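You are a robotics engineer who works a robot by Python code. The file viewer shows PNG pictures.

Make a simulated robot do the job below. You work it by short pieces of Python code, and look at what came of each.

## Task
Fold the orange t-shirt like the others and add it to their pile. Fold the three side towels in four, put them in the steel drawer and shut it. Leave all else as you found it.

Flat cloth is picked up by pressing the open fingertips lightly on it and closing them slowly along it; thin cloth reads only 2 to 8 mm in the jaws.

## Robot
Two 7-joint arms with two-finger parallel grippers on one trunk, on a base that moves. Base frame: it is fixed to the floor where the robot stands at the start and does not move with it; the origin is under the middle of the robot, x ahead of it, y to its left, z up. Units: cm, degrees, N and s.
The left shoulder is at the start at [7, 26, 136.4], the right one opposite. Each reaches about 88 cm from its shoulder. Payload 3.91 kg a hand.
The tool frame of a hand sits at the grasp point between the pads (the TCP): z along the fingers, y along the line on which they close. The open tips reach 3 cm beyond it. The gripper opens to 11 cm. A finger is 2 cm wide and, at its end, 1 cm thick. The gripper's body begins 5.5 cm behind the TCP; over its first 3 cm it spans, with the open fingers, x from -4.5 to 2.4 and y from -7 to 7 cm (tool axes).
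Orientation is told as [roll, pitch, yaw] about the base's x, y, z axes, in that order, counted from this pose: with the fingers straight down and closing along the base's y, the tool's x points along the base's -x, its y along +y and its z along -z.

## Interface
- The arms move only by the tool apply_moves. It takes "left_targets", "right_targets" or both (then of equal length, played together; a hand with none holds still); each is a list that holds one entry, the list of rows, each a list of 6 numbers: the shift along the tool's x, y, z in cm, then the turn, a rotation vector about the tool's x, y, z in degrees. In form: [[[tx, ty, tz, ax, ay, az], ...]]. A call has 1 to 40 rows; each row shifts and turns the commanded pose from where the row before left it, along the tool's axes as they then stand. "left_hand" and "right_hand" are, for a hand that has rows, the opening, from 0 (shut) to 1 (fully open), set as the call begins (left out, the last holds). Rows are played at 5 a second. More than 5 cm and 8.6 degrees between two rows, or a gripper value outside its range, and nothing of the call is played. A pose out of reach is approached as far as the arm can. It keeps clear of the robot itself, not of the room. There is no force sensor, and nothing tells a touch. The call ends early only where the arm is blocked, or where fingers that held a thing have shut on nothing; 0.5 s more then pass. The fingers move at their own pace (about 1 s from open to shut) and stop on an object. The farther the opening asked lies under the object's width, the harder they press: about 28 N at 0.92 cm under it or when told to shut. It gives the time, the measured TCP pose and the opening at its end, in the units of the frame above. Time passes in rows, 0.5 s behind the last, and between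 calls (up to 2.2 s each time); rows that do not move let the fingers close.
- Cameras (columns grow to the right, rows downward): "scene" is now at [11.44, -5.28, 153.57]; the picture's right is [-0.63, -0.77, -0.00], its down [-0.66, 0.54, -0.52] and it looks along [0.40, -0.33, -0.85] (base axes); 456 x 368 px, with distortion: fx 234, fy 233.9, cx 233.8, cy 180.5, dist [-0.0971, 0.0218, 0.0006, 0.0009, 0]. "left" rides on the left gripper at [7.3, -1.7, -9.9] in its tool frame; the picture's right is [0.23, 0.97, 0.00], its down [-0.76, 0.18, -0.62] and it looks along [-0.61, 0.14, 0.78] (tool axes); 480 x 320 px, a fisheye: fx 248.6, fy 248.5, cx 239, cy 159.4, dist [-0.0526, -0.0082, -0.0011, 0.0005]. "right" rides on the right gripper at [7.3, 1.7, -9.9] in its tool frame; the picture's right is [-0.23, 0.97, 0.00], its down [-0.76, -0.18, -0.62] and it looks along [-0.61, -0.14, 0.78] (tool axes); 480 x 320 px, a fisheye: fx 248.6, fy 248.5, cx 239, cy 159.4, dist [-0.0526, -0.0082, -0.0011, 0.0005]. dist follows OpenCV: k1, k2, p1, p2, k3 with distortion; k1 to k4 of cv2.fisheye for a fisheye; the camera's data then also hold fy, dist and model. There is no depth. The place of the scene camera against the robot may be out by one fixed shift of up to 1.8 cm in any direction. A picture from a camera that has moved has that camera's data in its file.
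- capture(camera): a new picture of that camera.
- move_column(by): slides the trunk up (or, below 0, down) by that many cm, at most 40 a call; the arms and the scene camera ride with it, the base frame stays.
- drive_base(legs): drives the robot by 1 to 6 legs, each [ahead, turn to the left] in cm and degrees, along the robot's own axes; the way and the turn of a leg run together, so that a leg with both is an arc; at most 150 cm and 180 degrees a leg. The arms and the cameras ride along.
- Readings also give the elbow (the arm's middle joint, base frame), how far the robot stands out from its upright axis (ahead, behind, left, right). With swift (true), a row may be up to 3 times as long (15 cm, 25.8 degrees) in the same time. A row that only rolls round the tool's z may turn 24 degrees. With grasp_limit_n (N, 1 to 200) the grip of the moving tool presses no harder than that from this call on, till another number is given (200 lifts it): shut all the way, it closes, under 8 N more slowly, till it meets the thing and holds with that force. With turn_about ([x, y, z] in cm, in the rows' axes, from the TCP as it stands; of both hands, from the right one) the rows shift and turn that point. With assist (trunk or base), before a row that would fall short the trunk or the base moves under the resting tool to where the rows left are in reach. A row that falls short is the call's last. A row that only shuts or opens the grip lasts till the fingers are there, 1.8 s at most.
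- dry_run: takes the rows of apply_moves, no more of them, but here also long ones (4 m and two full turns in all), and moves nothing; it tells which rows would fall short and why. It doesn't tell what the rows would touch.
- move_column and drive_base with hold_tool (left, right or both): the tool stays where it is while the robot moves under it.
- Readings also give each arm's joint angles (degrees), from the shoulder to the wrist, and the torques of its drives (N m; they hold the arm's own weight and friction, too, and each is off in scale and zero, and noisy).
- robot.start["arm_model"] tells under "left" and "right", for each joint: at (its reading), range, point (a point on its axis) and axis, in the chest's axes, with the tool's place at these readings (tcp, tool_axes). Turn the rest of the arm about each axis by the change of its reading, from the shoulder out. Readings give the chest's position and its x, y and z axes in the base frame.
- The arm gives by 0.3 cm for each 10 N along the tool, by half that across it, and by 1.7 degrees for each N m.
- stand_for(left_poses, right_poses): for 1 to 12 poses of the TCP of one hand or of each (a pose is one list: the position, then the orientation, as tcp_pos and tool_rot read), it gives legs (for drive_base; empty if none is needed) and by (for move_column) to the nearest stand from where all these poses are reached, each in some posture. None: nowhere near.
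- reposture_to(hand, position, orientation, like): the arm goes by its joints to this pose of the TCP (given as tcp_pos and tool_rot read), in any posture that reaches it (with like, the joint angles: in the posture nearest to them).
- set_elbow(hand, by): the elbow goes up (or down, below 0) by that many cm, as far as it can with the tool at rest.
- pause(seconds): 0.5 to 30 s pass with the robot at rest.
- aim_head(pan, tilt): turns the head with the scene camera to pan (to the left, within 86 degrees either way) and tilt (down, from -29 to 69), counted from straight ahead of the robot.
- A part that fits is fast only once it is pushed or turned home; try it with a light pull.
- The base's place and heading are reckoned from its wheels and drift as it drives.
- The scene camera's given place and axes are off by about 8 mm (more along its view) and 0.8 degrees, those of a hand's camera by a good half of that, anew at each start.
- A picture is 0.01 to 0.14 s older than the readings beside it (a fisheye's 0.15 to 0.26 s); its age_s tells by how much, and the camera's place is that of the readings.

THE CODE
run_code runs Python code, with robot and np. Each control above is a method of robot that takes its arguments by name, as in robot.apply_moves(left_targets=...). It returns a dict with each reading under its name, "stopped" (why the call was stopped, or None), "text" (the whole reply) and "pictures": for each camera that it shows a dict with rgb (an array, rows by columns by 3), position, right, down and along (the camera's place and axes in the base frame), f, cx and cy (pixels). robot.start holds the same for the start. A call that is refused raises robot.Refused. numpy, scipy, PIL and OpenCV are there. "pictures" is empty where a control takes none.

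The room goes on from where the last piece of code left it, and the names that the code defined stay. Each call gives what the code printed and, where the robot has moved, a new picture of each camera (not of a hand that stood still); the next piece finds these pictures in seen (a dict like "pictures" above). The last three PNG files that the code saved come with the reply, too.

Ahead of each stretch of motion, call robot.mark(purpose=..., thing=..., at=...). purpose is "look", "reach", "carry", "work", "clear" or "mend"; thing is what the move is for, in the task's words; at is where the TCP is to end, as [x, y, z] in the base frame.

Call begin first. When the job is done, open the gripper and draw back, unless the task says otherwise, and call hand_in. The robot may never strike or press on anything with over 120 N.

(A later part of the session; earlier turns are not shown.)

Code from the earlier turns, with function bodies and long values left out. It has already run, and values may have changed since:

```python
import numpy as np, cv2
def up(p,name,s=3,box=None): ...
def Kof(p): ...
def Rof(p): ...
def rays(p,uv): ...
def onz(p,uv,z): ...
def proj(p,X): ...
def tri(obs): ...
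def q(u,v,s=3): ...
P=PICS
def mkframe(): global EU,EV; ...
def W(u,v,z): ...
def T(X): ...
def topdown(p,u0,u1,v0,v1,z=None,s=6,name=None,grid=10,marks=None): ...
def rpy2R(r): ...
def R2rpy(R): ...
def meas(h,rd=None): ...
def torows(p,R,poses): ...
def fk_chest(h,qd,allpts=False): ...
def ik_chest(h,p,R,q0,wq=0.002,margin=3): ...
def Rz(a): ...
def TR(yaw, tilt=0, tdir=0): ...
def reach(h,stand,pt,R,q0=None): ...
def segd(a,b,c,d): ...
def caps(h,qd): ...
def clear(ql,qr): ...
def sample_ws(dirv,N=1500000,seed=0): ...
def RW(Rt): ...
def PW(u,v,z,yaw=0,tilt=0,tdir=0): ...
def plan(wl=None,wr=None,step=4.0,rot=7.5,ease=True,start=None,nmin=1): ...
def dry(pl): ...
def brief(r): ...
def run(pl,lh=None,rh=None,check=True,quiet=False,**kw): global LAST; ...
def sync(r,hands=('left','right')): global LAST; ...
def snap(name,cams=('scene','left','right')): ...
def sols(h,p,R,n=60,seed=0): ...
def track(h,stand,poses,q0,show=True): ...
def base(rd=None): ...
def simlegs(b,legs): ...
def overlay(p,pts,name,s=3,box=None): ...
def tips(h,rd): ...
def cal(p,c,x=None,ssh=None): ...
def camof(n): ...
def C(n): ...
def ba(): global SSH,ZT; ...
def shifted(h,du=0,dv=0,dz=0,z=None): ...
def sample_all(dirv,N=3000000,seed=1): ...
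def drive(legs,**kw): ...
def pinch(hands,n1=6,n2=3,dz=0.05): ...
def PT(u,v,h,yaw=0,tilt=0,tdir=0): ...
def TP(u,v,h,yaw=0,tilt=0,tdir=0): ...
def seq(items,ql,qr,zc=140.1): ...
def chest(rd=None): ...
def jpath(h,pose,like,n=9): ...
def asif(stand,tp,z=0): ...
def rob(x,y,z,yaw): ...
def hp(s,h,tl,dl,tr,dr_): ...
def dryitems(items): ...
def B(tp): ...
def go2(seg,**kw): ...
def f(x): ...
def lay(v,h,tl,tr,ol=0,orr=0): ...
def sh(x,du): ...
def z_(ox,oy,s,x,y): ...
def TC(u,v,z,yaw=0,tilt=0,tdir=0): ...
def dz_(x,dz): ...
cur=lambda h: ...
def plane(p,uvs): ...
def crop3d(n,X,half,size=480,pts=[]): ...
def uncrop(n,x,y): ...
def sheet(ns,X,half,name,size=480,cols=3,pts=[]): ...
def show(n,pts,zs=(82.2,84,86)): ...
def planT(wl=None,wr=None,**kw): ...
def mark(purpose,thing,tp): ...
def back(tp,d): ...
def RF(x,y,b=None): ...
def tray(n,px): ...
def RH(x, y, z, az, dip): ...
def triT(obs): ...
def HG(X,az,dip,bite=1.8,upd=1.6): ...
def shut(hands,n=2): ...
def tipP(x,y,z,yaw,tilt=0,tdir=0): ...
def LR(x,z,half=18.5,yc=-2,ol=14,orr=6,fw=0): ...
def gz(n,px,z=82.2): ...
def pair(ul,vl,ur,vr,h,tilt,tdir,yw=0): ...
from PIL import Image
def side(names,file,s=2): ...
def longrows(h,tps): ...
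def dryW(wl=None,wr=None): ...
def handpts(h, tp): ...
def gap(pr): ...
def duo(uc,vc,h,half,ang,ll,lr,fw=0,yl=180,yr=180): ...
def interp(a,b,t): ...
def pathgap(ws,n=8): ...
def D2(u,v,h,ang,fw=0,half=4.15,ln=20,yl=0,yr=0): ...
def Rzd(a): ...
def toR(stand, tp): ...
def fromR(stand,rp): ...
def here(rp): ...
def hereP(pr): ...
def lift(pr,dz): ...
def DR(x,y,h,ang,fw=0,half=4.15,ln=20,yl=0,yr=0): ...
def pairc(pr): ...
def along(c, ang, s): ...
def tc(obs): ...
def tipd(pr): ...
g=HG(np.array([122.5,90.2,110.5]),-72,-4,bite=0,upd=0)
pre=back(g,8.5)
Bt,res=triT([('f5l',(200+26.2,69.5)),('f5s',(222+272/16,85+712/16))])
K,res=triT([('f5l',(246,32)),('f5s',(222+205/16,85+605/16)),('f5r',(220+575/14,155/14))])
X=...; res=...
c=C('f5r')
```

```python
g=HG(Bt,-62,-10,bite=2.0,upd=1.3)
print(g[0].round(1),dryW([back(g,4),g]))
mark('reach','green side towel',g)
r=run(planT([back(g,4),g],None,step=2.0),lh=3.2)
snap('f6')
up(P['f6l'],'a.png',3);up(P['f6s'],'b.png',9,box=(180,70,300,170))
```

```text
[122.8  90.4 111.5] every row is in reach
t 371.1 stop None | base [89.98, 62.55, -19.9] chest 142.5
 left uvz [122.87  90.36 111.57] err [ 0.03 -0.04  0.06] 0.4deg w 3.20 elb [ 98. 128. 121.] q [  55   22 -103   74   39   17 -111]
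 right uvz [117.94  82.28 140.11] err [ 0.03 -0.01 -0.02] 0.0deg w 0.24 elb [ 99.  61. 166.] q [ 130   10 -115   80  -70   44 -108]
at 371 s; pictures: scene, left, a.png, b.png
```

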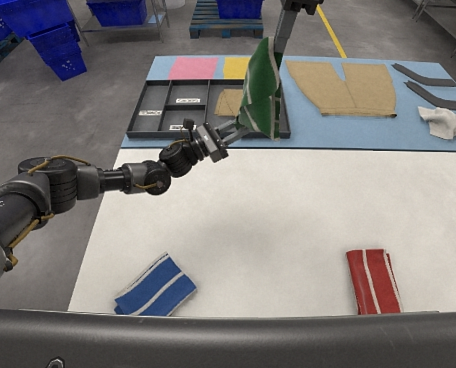

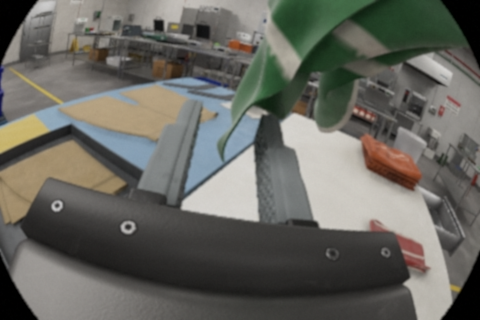

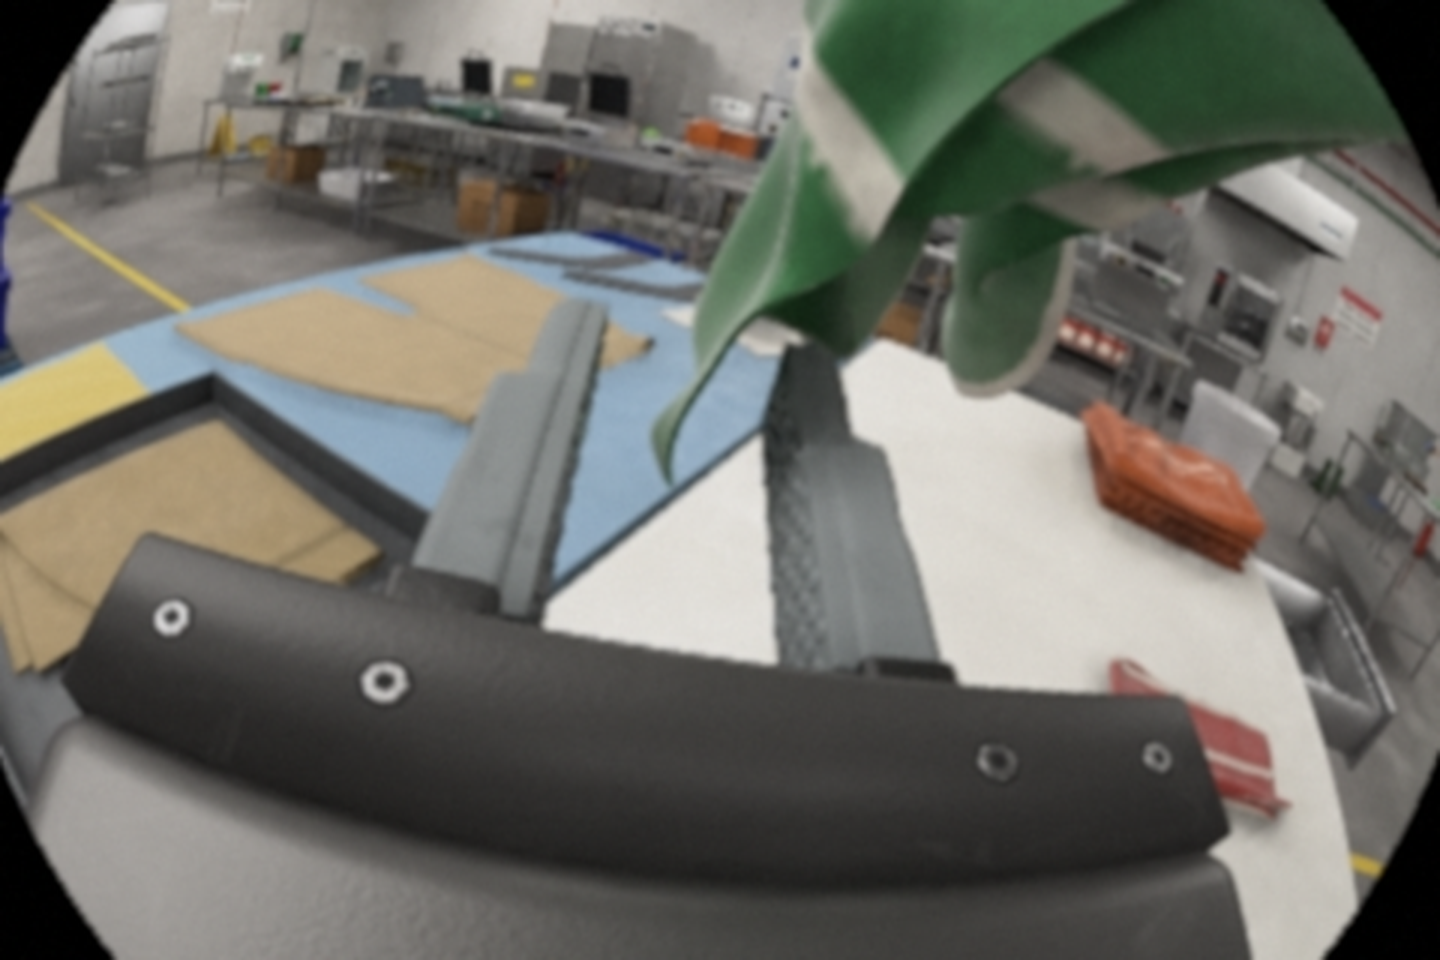

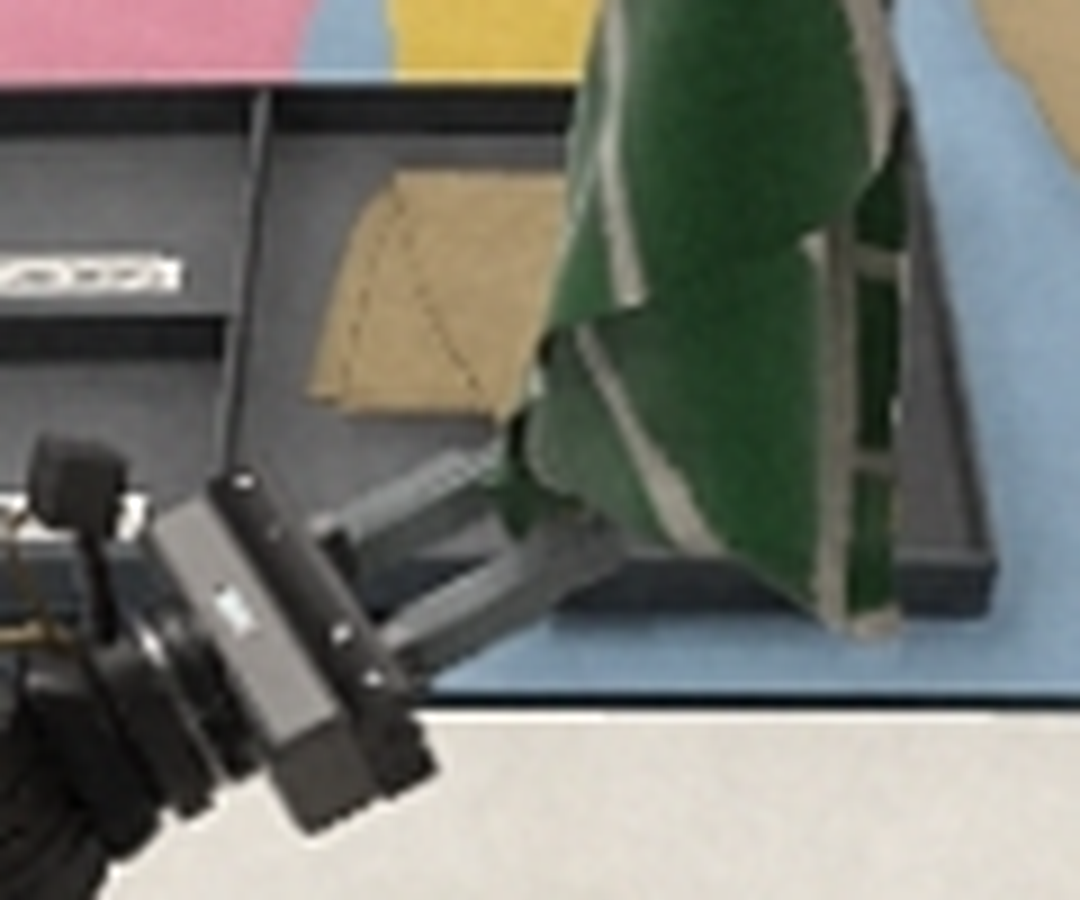

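```python
import inspect
snap('g20')
side(['g20l','g20r'],'a.png',2)
up(P['g20s'],'b.png',2.5)
print(base(),cur('left'),cur('right'))
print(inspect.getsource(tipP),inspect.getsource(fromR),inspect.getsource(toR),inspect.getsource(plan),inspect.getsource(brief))
```

```text
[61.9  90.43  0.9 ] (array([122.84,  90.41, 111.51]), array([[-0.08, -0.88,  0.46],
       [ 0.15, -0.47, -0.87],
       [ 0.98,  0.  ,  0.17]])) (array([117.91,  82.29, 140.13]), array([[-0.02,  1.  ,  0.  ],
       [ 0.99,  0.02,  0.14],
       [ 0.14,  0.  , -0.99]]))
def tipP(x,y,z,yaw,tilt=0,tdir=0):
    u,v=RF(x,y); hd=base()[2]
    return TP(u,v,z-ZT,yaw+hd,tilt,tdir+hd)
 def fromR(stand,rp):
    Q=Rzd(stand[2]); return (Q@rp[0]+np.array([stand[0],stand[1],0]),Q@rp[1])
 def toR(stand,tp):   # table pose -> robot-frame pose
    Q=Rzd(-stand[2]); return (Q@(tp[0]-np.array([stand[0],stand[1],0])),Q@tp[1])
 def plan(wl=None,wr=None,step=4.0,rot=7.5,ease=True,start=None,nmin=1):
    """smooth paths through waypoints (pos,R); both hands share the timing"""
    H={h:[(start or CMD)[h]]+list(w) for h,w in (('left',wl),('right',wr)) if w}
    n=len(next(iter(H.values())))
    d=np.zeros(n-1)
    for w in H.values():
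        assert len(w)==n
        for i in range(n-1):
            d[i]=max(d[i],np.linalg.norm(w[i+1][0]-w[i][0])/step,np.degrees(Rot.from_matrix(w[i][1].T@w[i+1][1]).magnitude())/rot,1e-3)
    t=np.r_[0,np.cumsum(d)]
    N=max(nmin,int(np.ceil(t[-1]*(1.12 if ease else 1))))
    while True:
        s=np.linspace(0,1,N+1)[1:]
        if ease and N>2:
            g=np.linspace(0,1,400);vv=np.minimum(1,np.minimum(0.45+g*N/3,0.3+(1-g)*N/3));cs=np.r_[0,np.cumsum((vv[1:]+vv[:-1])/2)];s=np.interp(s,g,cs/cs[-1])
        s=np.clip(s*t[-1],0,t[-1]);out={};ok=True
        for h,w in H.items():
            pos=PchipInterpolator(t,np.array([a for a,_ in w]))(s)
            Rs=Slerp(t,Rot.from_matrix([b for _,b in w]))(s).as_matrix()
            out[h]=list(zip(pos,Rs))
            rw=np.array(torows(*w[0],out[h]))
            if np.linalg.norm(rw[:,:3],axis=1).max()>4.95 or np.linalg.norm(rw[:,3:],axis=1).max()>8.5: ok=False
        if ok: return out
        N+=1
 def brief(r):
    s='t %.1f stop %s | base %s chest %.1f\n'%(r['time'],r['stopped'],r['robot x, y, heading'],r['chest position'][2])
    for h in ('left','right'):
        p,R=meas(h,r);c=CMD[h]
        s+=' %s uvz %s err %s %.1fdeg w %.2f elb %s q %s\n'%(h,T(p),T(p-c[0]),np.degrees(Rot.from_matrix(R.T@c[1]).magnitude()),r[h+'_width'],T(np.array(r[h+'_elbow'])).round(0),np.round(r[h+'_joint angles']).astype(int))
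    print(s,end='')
at 371 s; pictures: a.png, b.png
```

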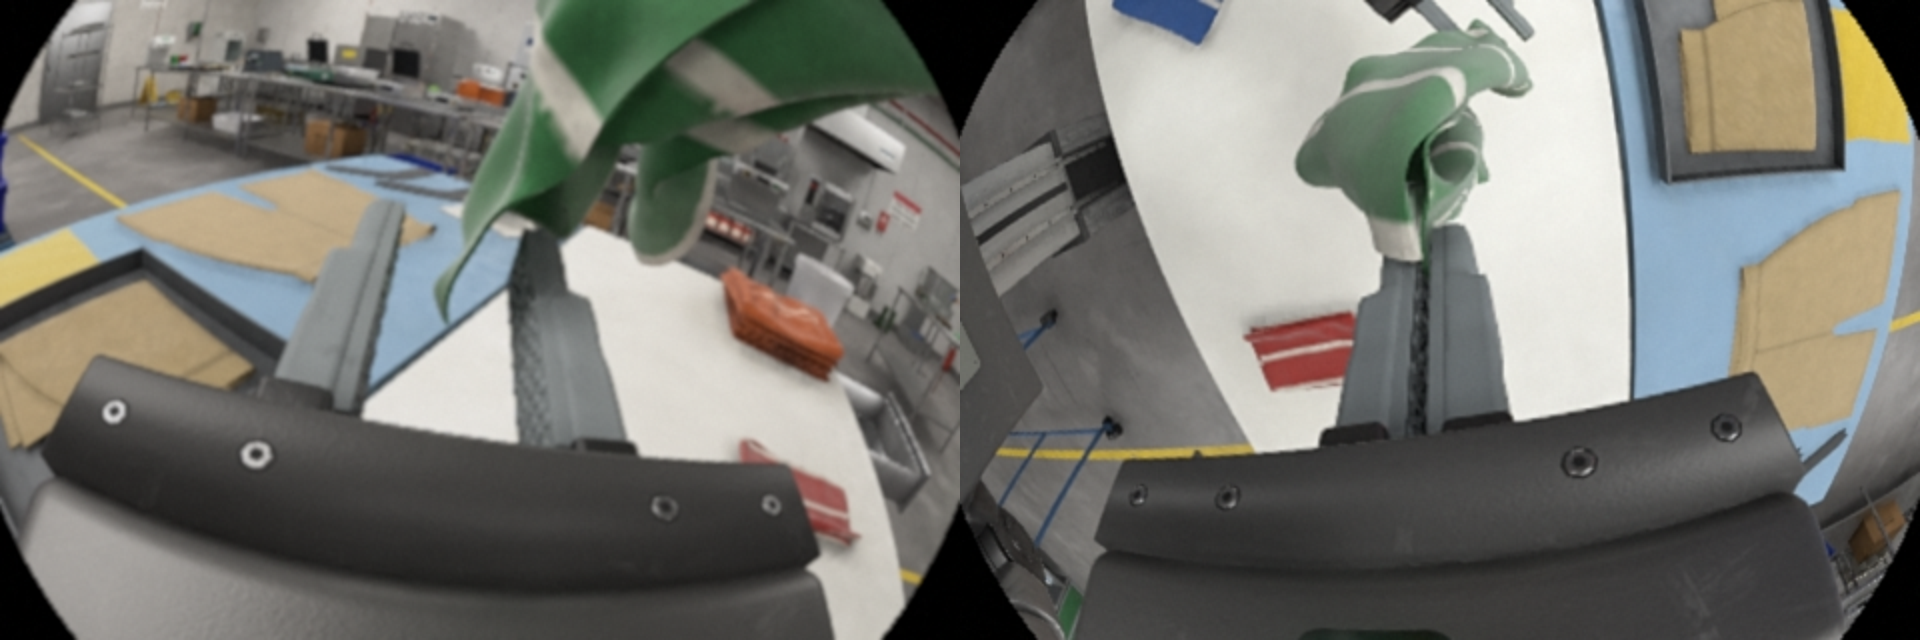

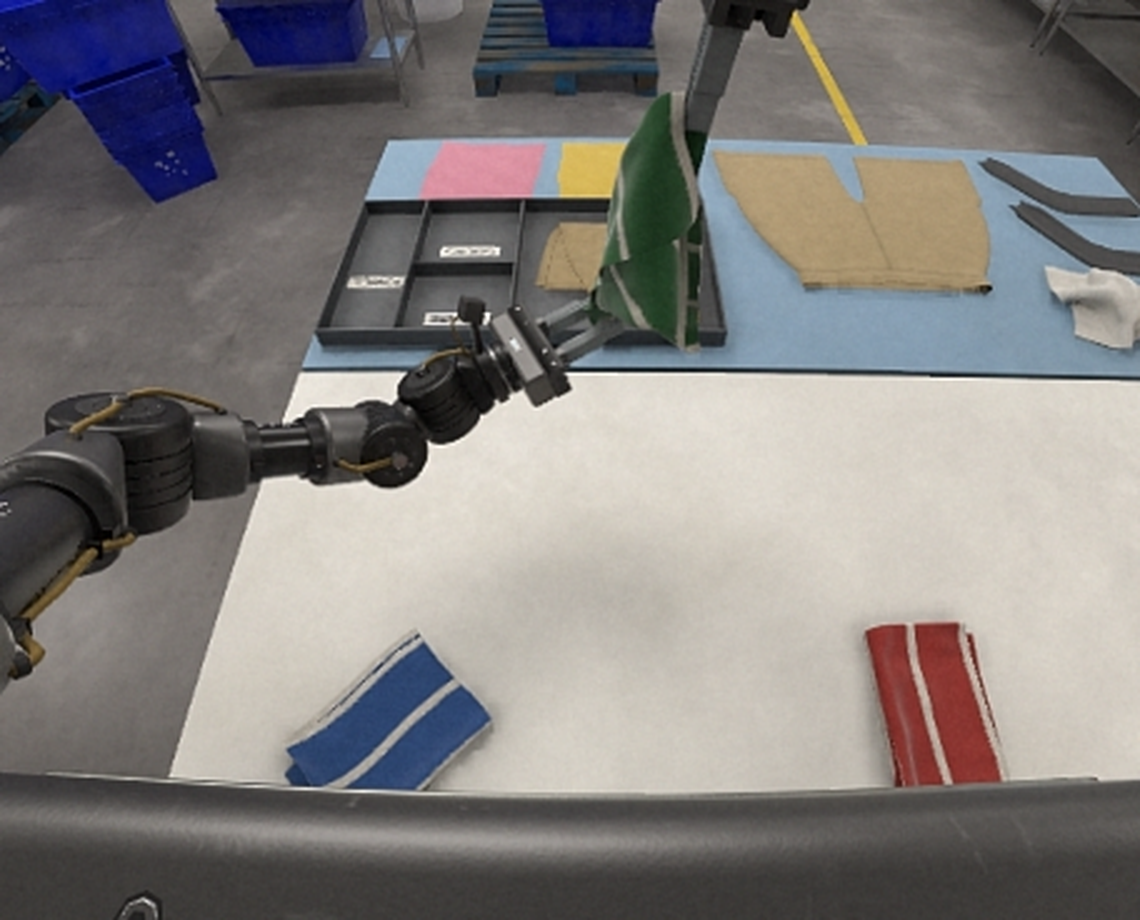

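```python
mark('reach','green side towel',cur('left'))
r=run(planT([cur('left')],None),lh=0.0)
snap('g21')
side(['g21l','g21r'],'a.png',2)
```

```text
t 371.9 stop None | base [89.98, 62.55, -19.9] chest 142.5
 left uvz [122.88  90.36 111.54] err [ 0.04 -0.04  0.03] 0.3deg w 0.20 elb [ 98. 128. 121.] q [  55   22 -103   73   39   17 -112]
 right uvz [117.92  82.3  140.11] err [ 0.01  0.   -0.02] 0.0deg w 0.24 elb [ 99.  61. 166.] q [ 130   10 -115   80  -70   44 -108]
at 372 s; pictures: scene, left, a.png
```

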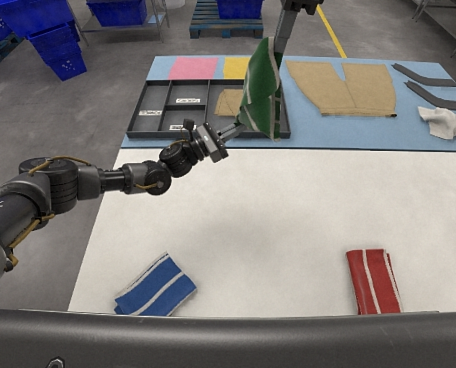

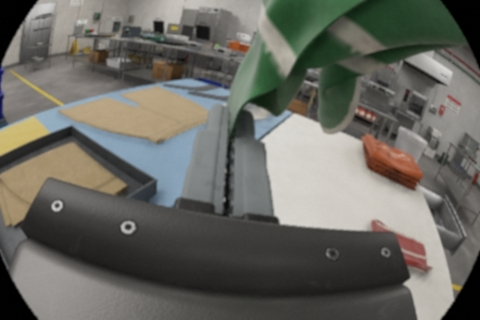

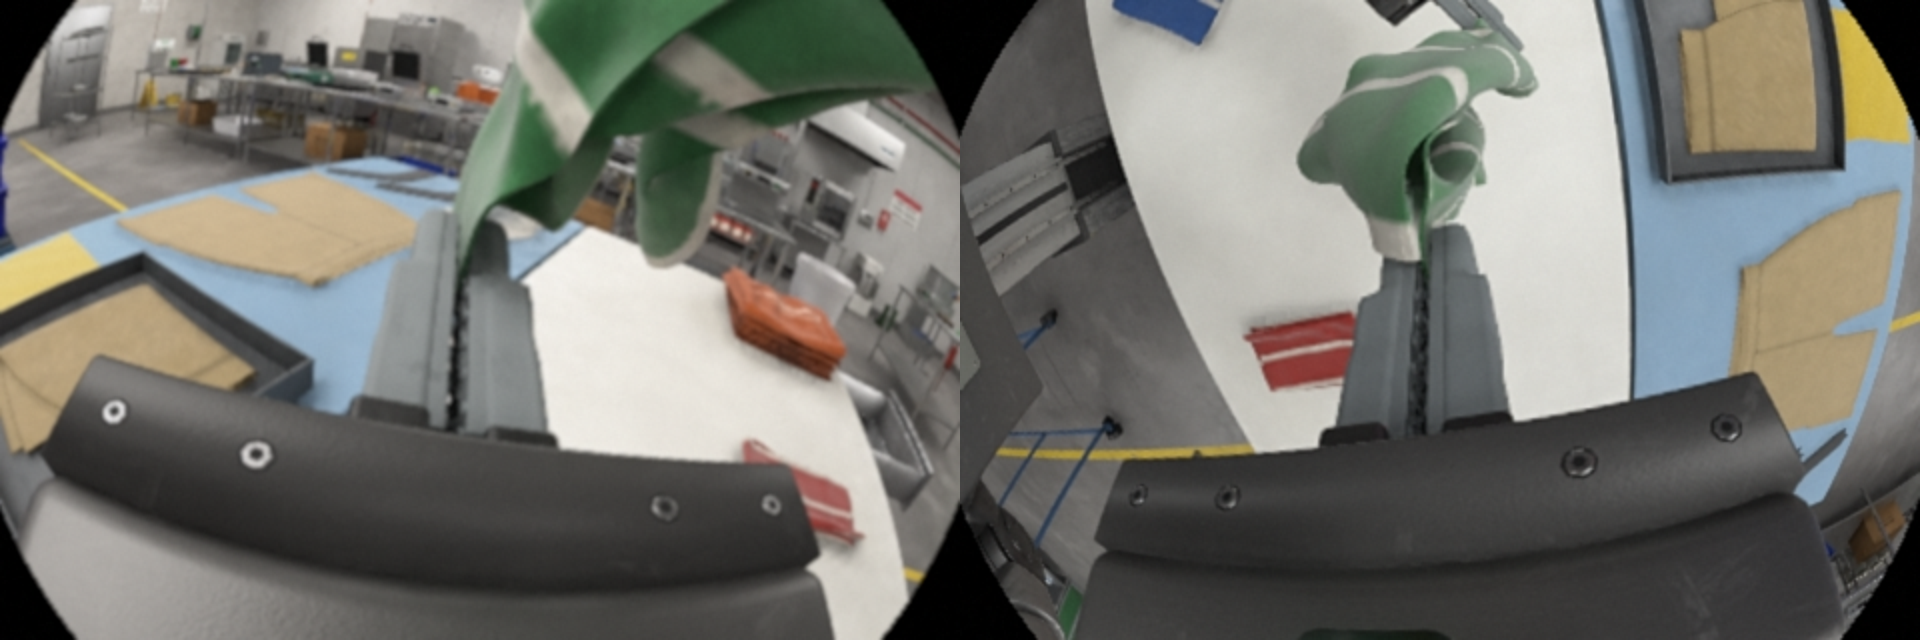

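```python
def tipsd(a,b): return float(np.linalg.norm((a[0]+3*a[1][:,2])-(b[0]+3*b[1][:,2])))
l0,r0=cur('left'),cur('right')
lE=tipP(56,8,137.5,90,8,90)   # what does the lean do?
print('lE',toR(base(),lE))
print('r0',toR(base(),r0))
lE=tipP(56,8,137.5,90,8,90)
def HR(x,y,z,az,dip):
    u,v=RF(x,y); R=TR(az+base()[2]+180,90-dip,az+base()[2]); return (np.array([u,v,z])-3*R[:,2],R)
rE=HR(55,-6,118,70,12)
lM=interp(l0,lE,0.5); rM=interp(r0,rE,0.5)
lM=(lM[0]+np.array([0,2,0]),lM[1]); rM=(rM[0]+np.array([0,-2,0]),rM[1])
for a,b in ((l0,r0),(lM,rM),(lE,rE)): print(toR(base(),a)[0],toR(base(),b)[0],tipsd(a,b))
print(pathgap([(l0,r0),(lM,rM),(lE,rE)]))
pl=planT([lM,lE],[rM,rE]); print(len(pl['left']),dry(pl))
```

```text
lE (array([ 56.  ,   7.58, 140.47]), array([[ 0.  , -1.  , -0.  ],
       [-0.99, -0.  ,  0.14],
       [-0.14, -0.  , -0.99]]))
r0 (array([ 55.87,  -9.01, 140.13]), array([[ 0.  ,  1.  ,  0.  ],
       [ 0.99, -0.  ,  0.14],
       [ 0.14,  0.  , -0.99]]))
[ 60.93  -0.98 111.51] [ 55.87  -9.01 140.13] 26.40176023675789
[ 58.5    5.3  125.99] [ 54.9  -10.88 129.38] 13.162941557754218
[ 56.     7.58 140.47] [ 54.    -8.76 118.62] 24.02602755346793
10.0
17 every row is in reach
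at 373 s; pictures: scene
```

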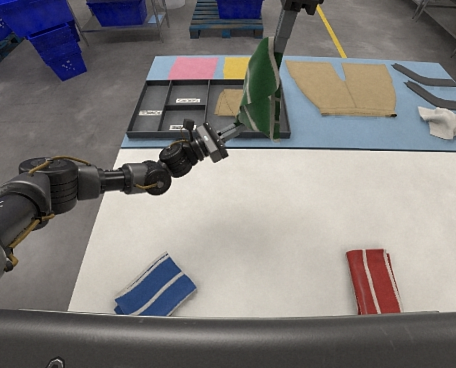

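```python
mark('work','green side towel',lE)
r=run(pl)
snap('g22')
rB=back(rE,9); rB=(rB[0]+np.array([0,0,-4]),rB[1])
pl2=planT(None,[rB],step=2.5); print(dry(pl2))
side(['g22l','g22r'],'a.png',2)
```

```text
t 377.0 stop None | base [89.98, 62.55, -19.9] chest 142.5
 left uvz [117.77  98.89 140.52] err [-0.01 -0.    0.05] 0.2deg w 0.20 elb [ 95. 110. 168.] q [ 137   -8 -135   74  -66   57 -109]
 right uvz [116.01  82.49 118.61] err [-0.02 -0.03 -0.01] 0.1deg w 0.24 elb [ 95.  39. 132.] q [  69   47  -98  109    3    6 -112]
every row is in reach
at 377 s; pictures: scene, right, left, a.png
```

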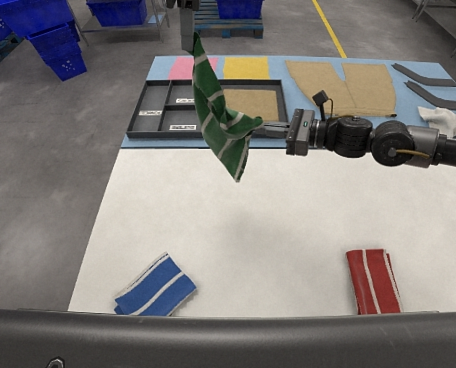

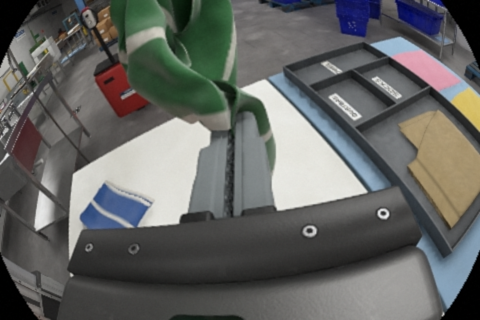

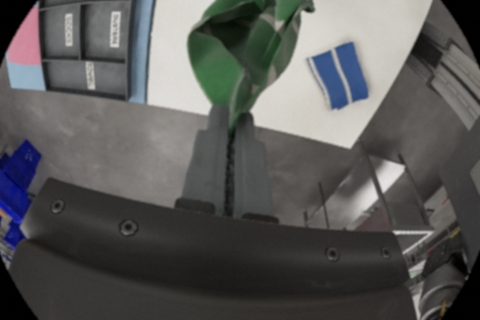

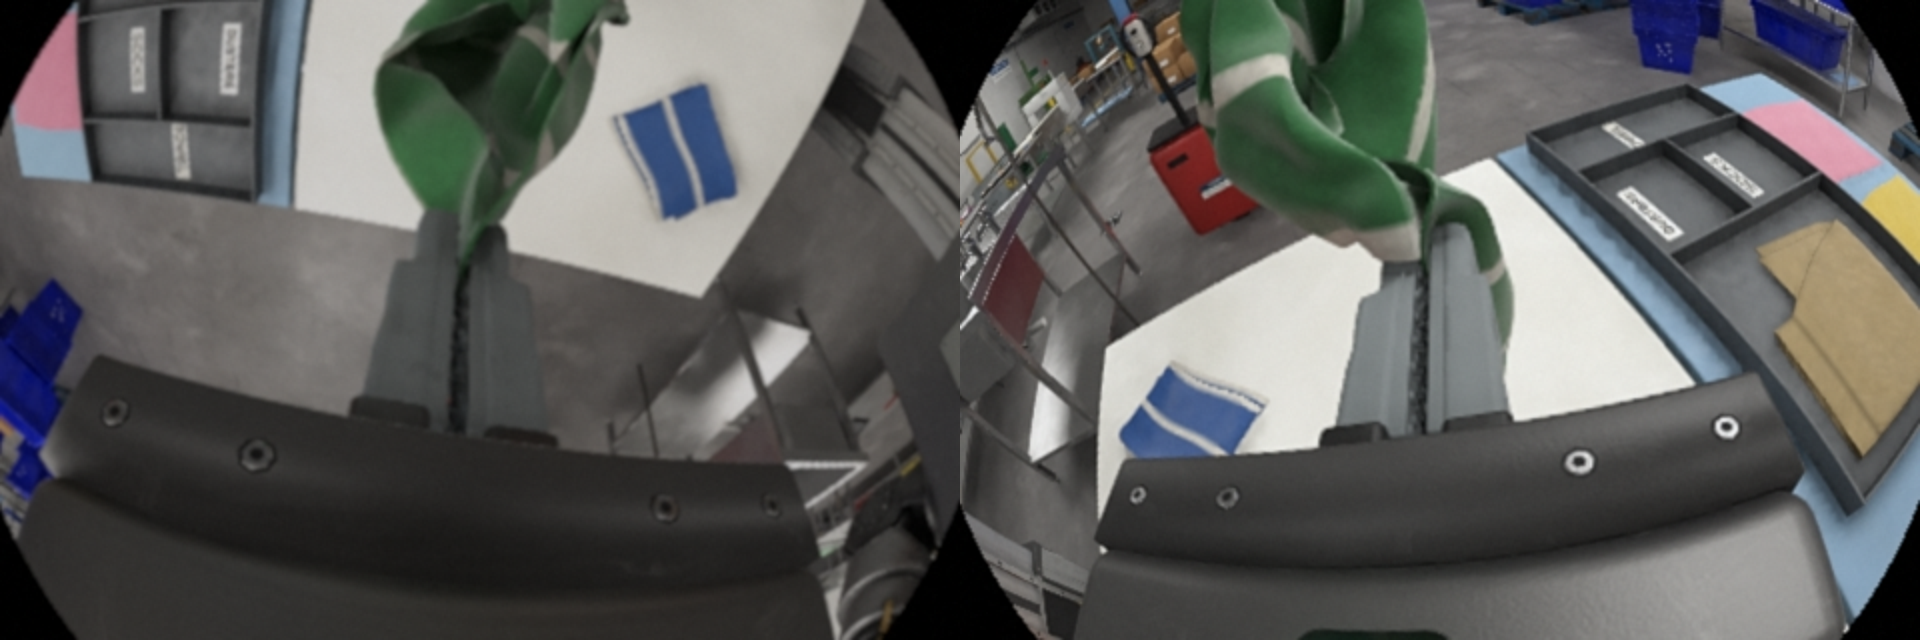

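```python
rB=HR(53.5,-10,112,70,8)
mark('clear','green side towel',rB)
pl2=planT(None,[back(rE,0.5),back(rE,3),rB],step=1.6,nmin=7); print(len(pl2['right']))
r=run(pl2,rh=3.4)
snap('g23')
side(['g23l','g23r'],'a.png',2)
up(P['g23s'],'b.png',4,(120,0,340,260))
```

```text
7
t 379.1 stop None | base [89.98, 62.55, -19.9] chest 142.5
 left uvz [117.76  98.95 140.57] err [-0.02  0.06  0.1 ] 0.2deg w 0.20 elb [ 95. 110. 168.] q [ 137   -8 -135   74  -66   57 -109]
 right uvz [114.59  78.42 112.38] err [ 0.01 -0.04 -0.04] 0.3deg w 3.43 elb [ 92.  38. 129.] q [  60   50 -100  102   12   16 -119]
at 379 s; pictures: scene, right, a.png, b.png
```

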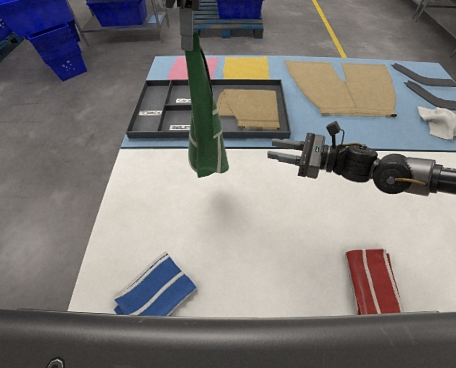

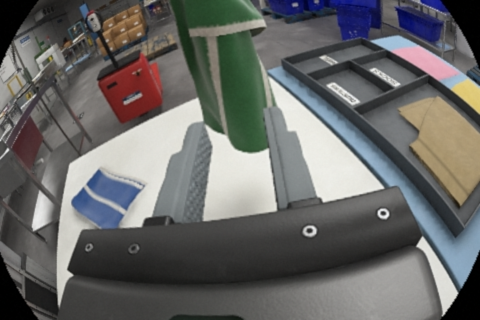

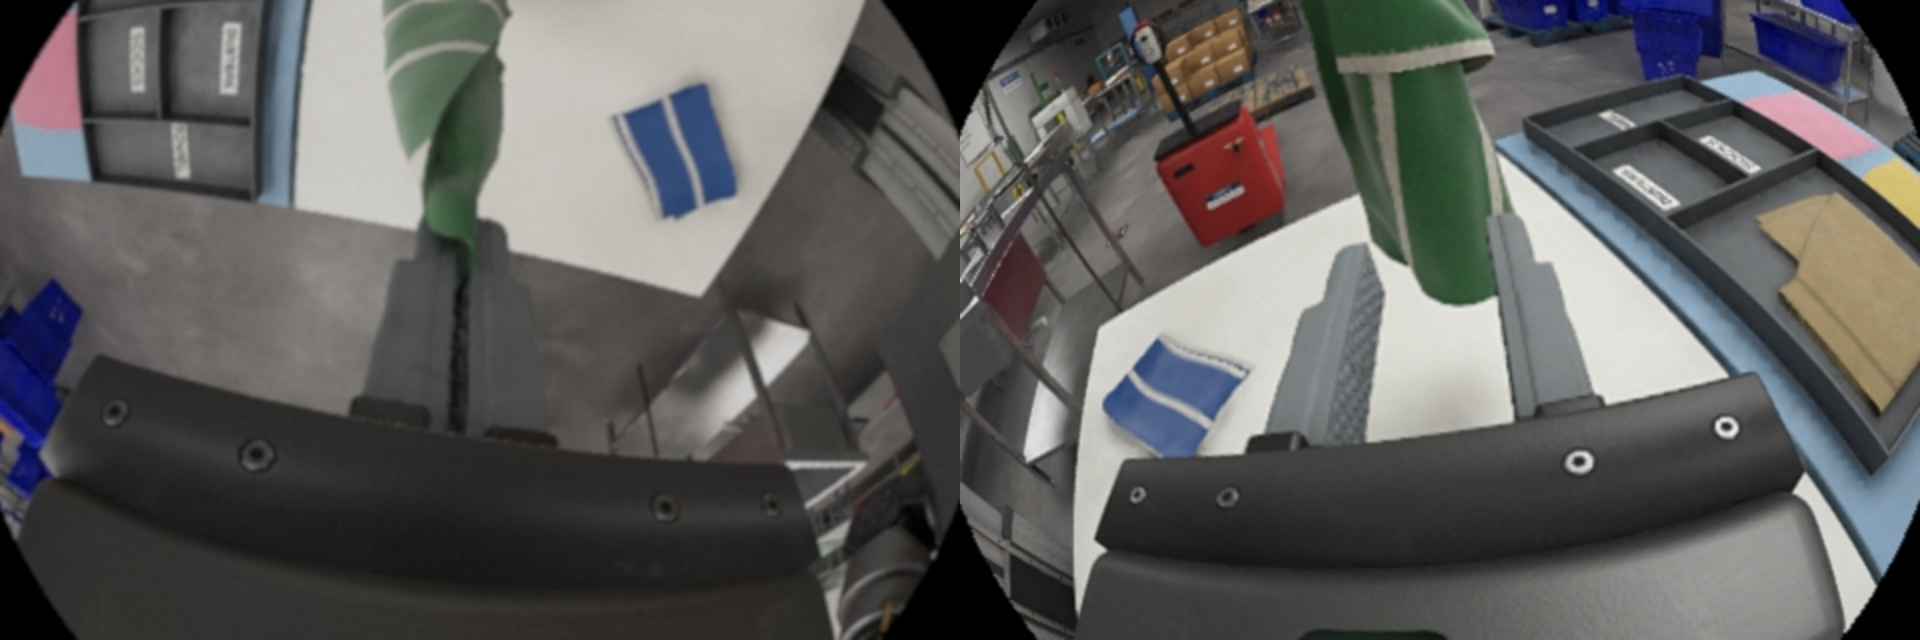

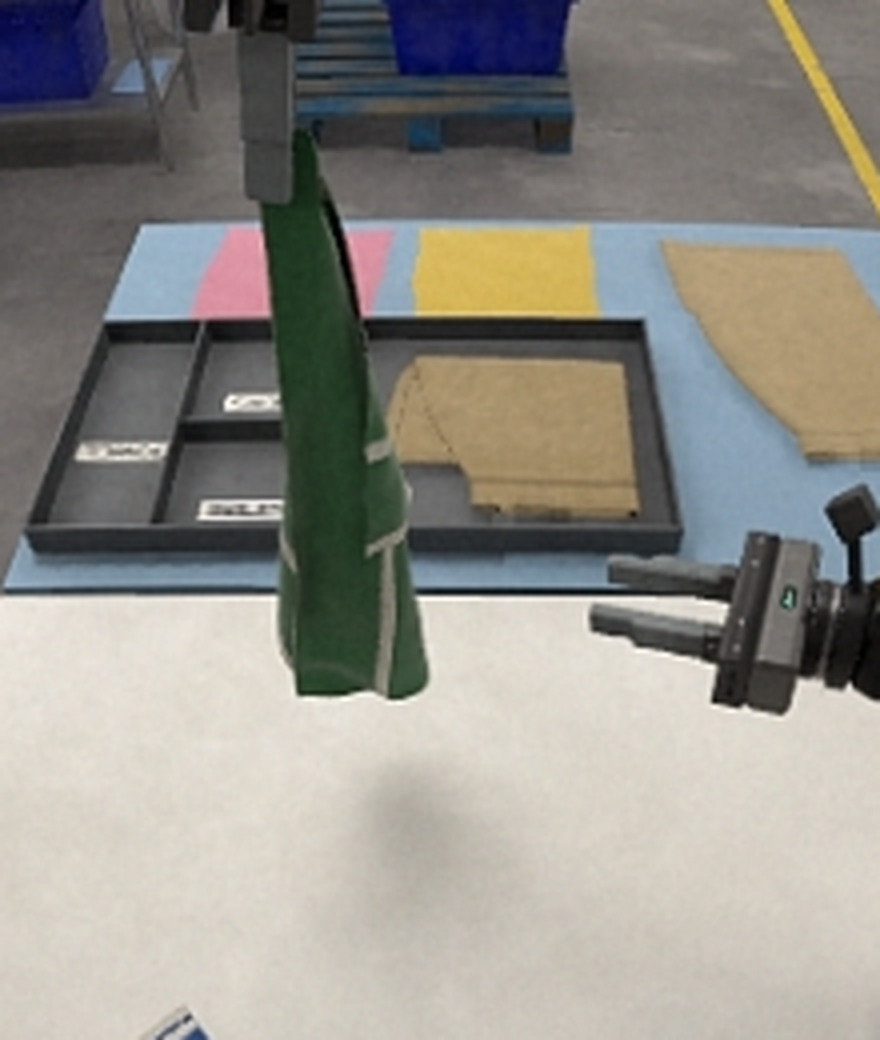

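```python
snap('g24')
up(P['g24r'],'a.png',6,(140,0,320,170))
up(P['g24s'],'b.png',8,(170,20,260,200))
up(P['g24l'],'c.png',6,(160,0,300,150))
```

```text
at 381 s; pictures: a.png, b.png, c.png
```

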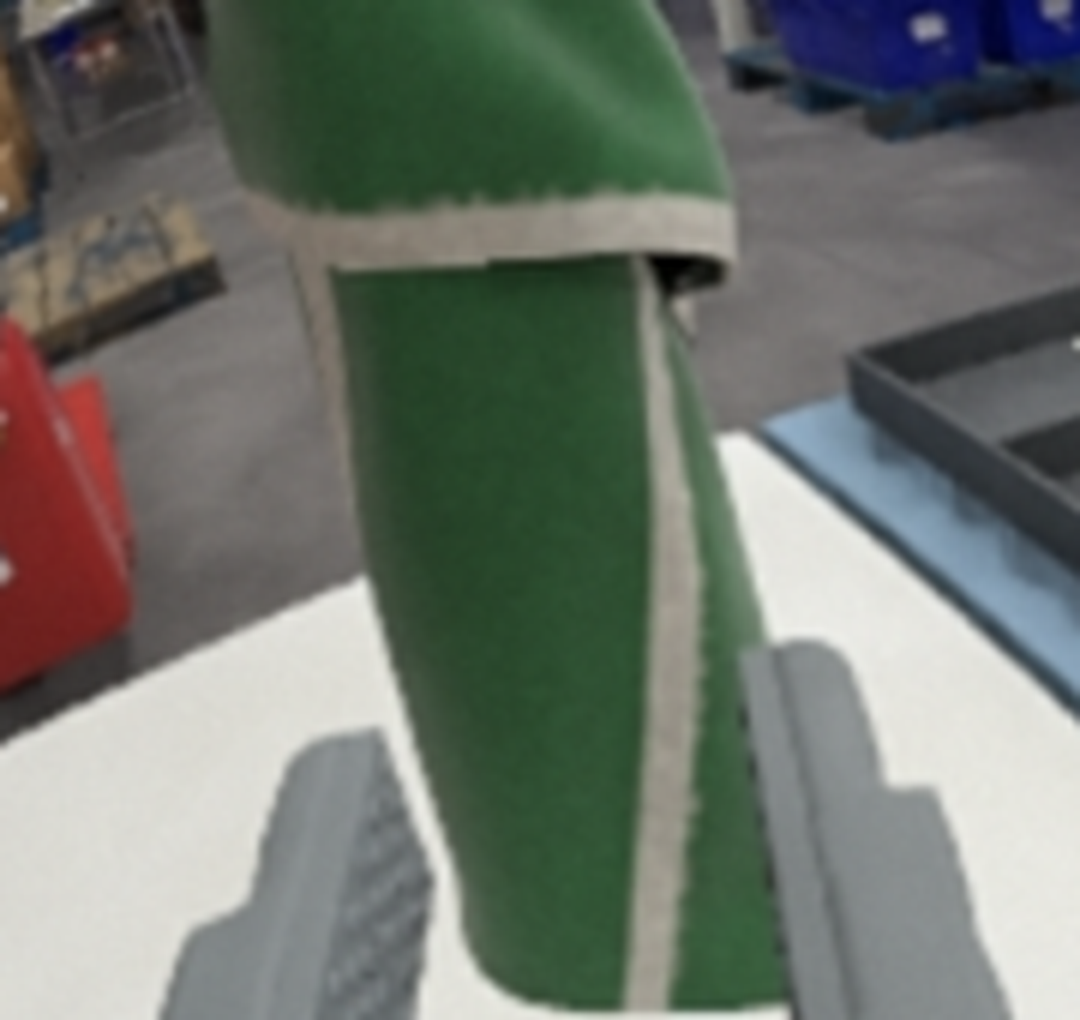

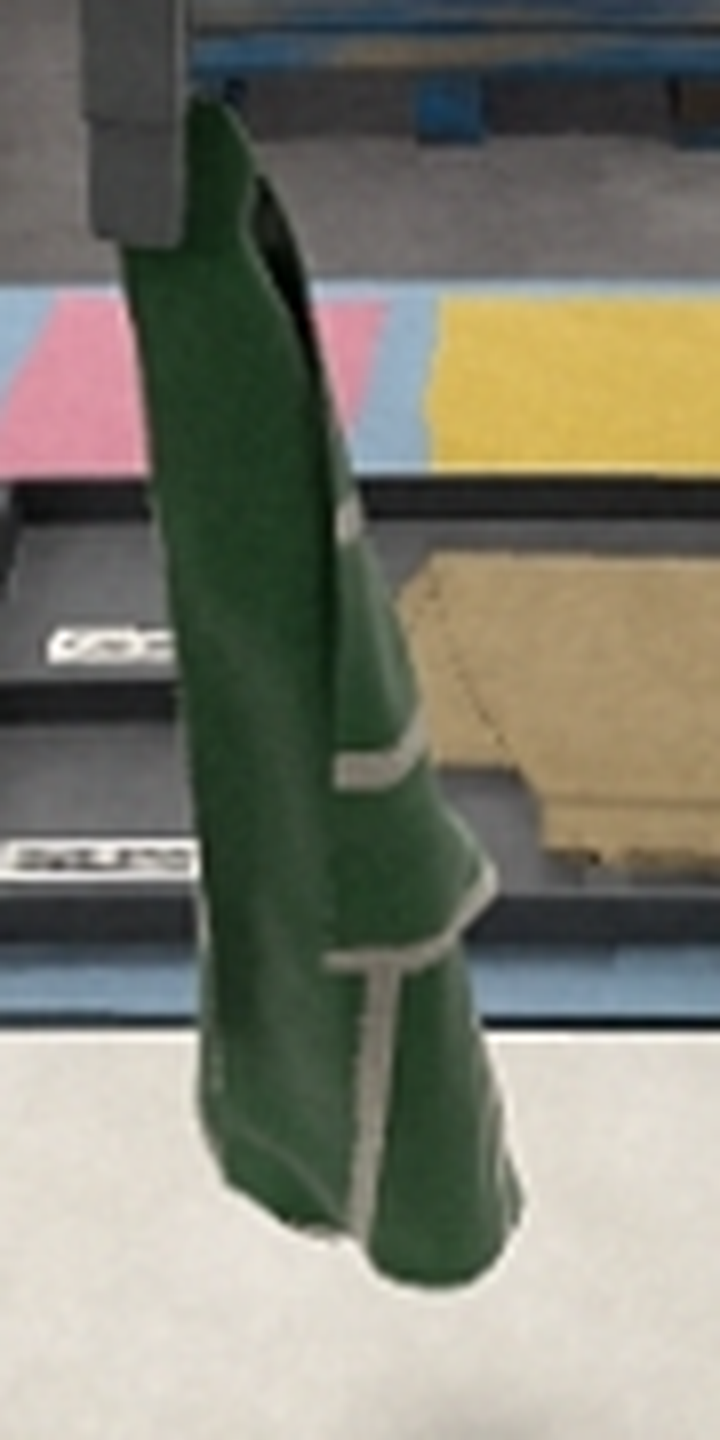

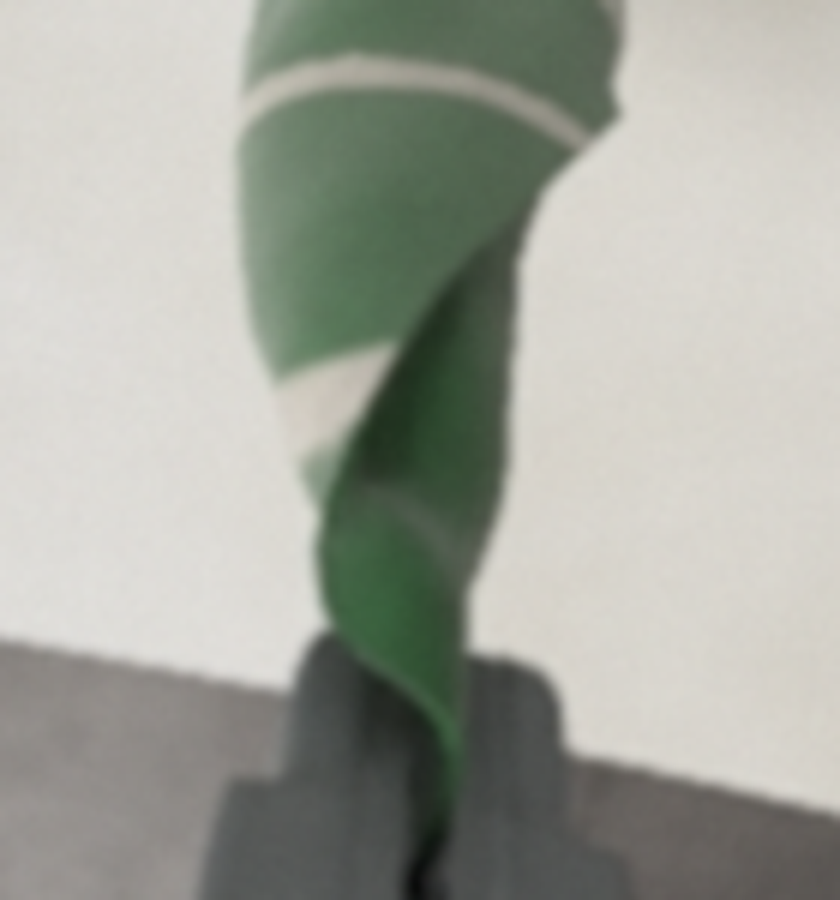

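```python
def RT(X):
    b=base(); return Rzd(-b[2])@(np.array(X)-np.array([b[0],b[1],0]))
def pj(n,X): return proj(C(n),W(*X).reshape(1,3))[0]
s=lambda x,y:(170+x/8-0.5,20+y/8-0.5); rr=lambda x,y:(140+x/6-0.5,y/6-0.5)
for nm,a,b in [('A',s(328,960),rr(240,190)),('A2',s(328,962),rr(330,262)),('bulge',s(495,885),rr(735,240)),('bulge2',s(495,885),rr(640,235)),('bot',s(430,1288),rr(560,1005)),('s2end',s(510,1210),rr(650,1008))]:
    X,res=triT([('g24s',a),('g24r',b)]); print(nm,RT(X).round(1),res)
# epipolar lines of scene points in right cam
def epi(n1,px,n2,zs):
    return [(z,np.round(RT(gz(n1,px,z)),1).tolist(),np.round(pj(n2,gz(n1,px,z)),0).tolist()) for z in zs]
for z in epi('g24s',s(328,962),'g24r',[108,110,112,114,116]): print('A',z, ((z[2][0]-140)*6,z[2][1]*6))
for z in epi('g24s',s(203,1118),'g24r',[96,98,100,102,104]): print('C',z,((z[2][0]-140)*6,z[2][1]*6))
for z in epi('g24s',s(355,1232),'g24r',[94,96,98,100,102]): print('s1',z,((z[2][0]-140)*6,z[2][1]*6))
up(P['g24r'],'a.png',3)
up(P['g23r'],'b.png',6,(140,0,320,170))
im=np.array(P['g24s']['rgb']).astype(float); im=255*(im/255)**0.55
Image.fromarray(im.astype(np.uint8)).crop((185,110,245,190)).resize((900,1200),Image.BICUBIC).save('c.png')
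```

```text
A [ 53.4   5.2 115.2] [0.17 0.17]
A2 [ 54.7   5.4 113.3] [0.09 0.09]
bulge [ 59.9   0.1 112.5] [0.59 0.59]
bulge2 [ 58.6   0.1 113.3] [0.24 0.24]
bot [53.6  2.8 95.4] [0.03 0.03]
s2end [55.3 -0.5 98. ] [0.33 0.33]
A (108, [59.7, 6.2, 108.0], [243.0, 65.0]) (618.0, 390.0)
A (110, [57.8, 5.9, 110.0], [227.0, 56.0]) (522.0, 336.0)
A (112, [56.0, 5.6, 112.0], [208.0, 48.0]) (408.0, 288.0)
A (114, [54.2, 5.4, 114.0], [189.0, 39.0]) (294.0, 234.0)
A (116, [52.4, 5.1, 116.0], [167.0, 30.0]) (162.0, 180.0)
C (96, [61.8, 12.6, 96.0], [255.0, 109.0]) (690.0, 654.0)
C (98, [60.3, 12.2, 98.0], [246.0, 104.0]) (636.0, 624.0)
C (100, [58.7, 11.7, 100.0], [236.0, 99.0]) (576.0, 594.0)
C (102, [57.2, 11.3, 102.0], [225.0, 94.0]) (510.0, 564.0)
C (104, [55.6, 10.9, 104.0], [212.0, 88.0]) (432.0, 528.0)
s1 (94, [57.3, 6.1, 94.0], [249.0, 149.0]) (654.0, 894.0)
s1 (96, [56.0, 5.9, 96.0], [239.0, 145.0]) (594.0, 870.0)
s1 (98, [54.6, 5.7, 98.0], [228.0, 140.0]) (528.0, 840.0)
s1 (100, [53.3, 5.5, 100.0], [216.0, 134.0]) (456.0, 804.0)
s1 (102, [51.9, 5.3, 102.0], [203.0, 128.0]) (378.0, 768.0)
at 381 s; pictures: a.png, b.png, c.png
```

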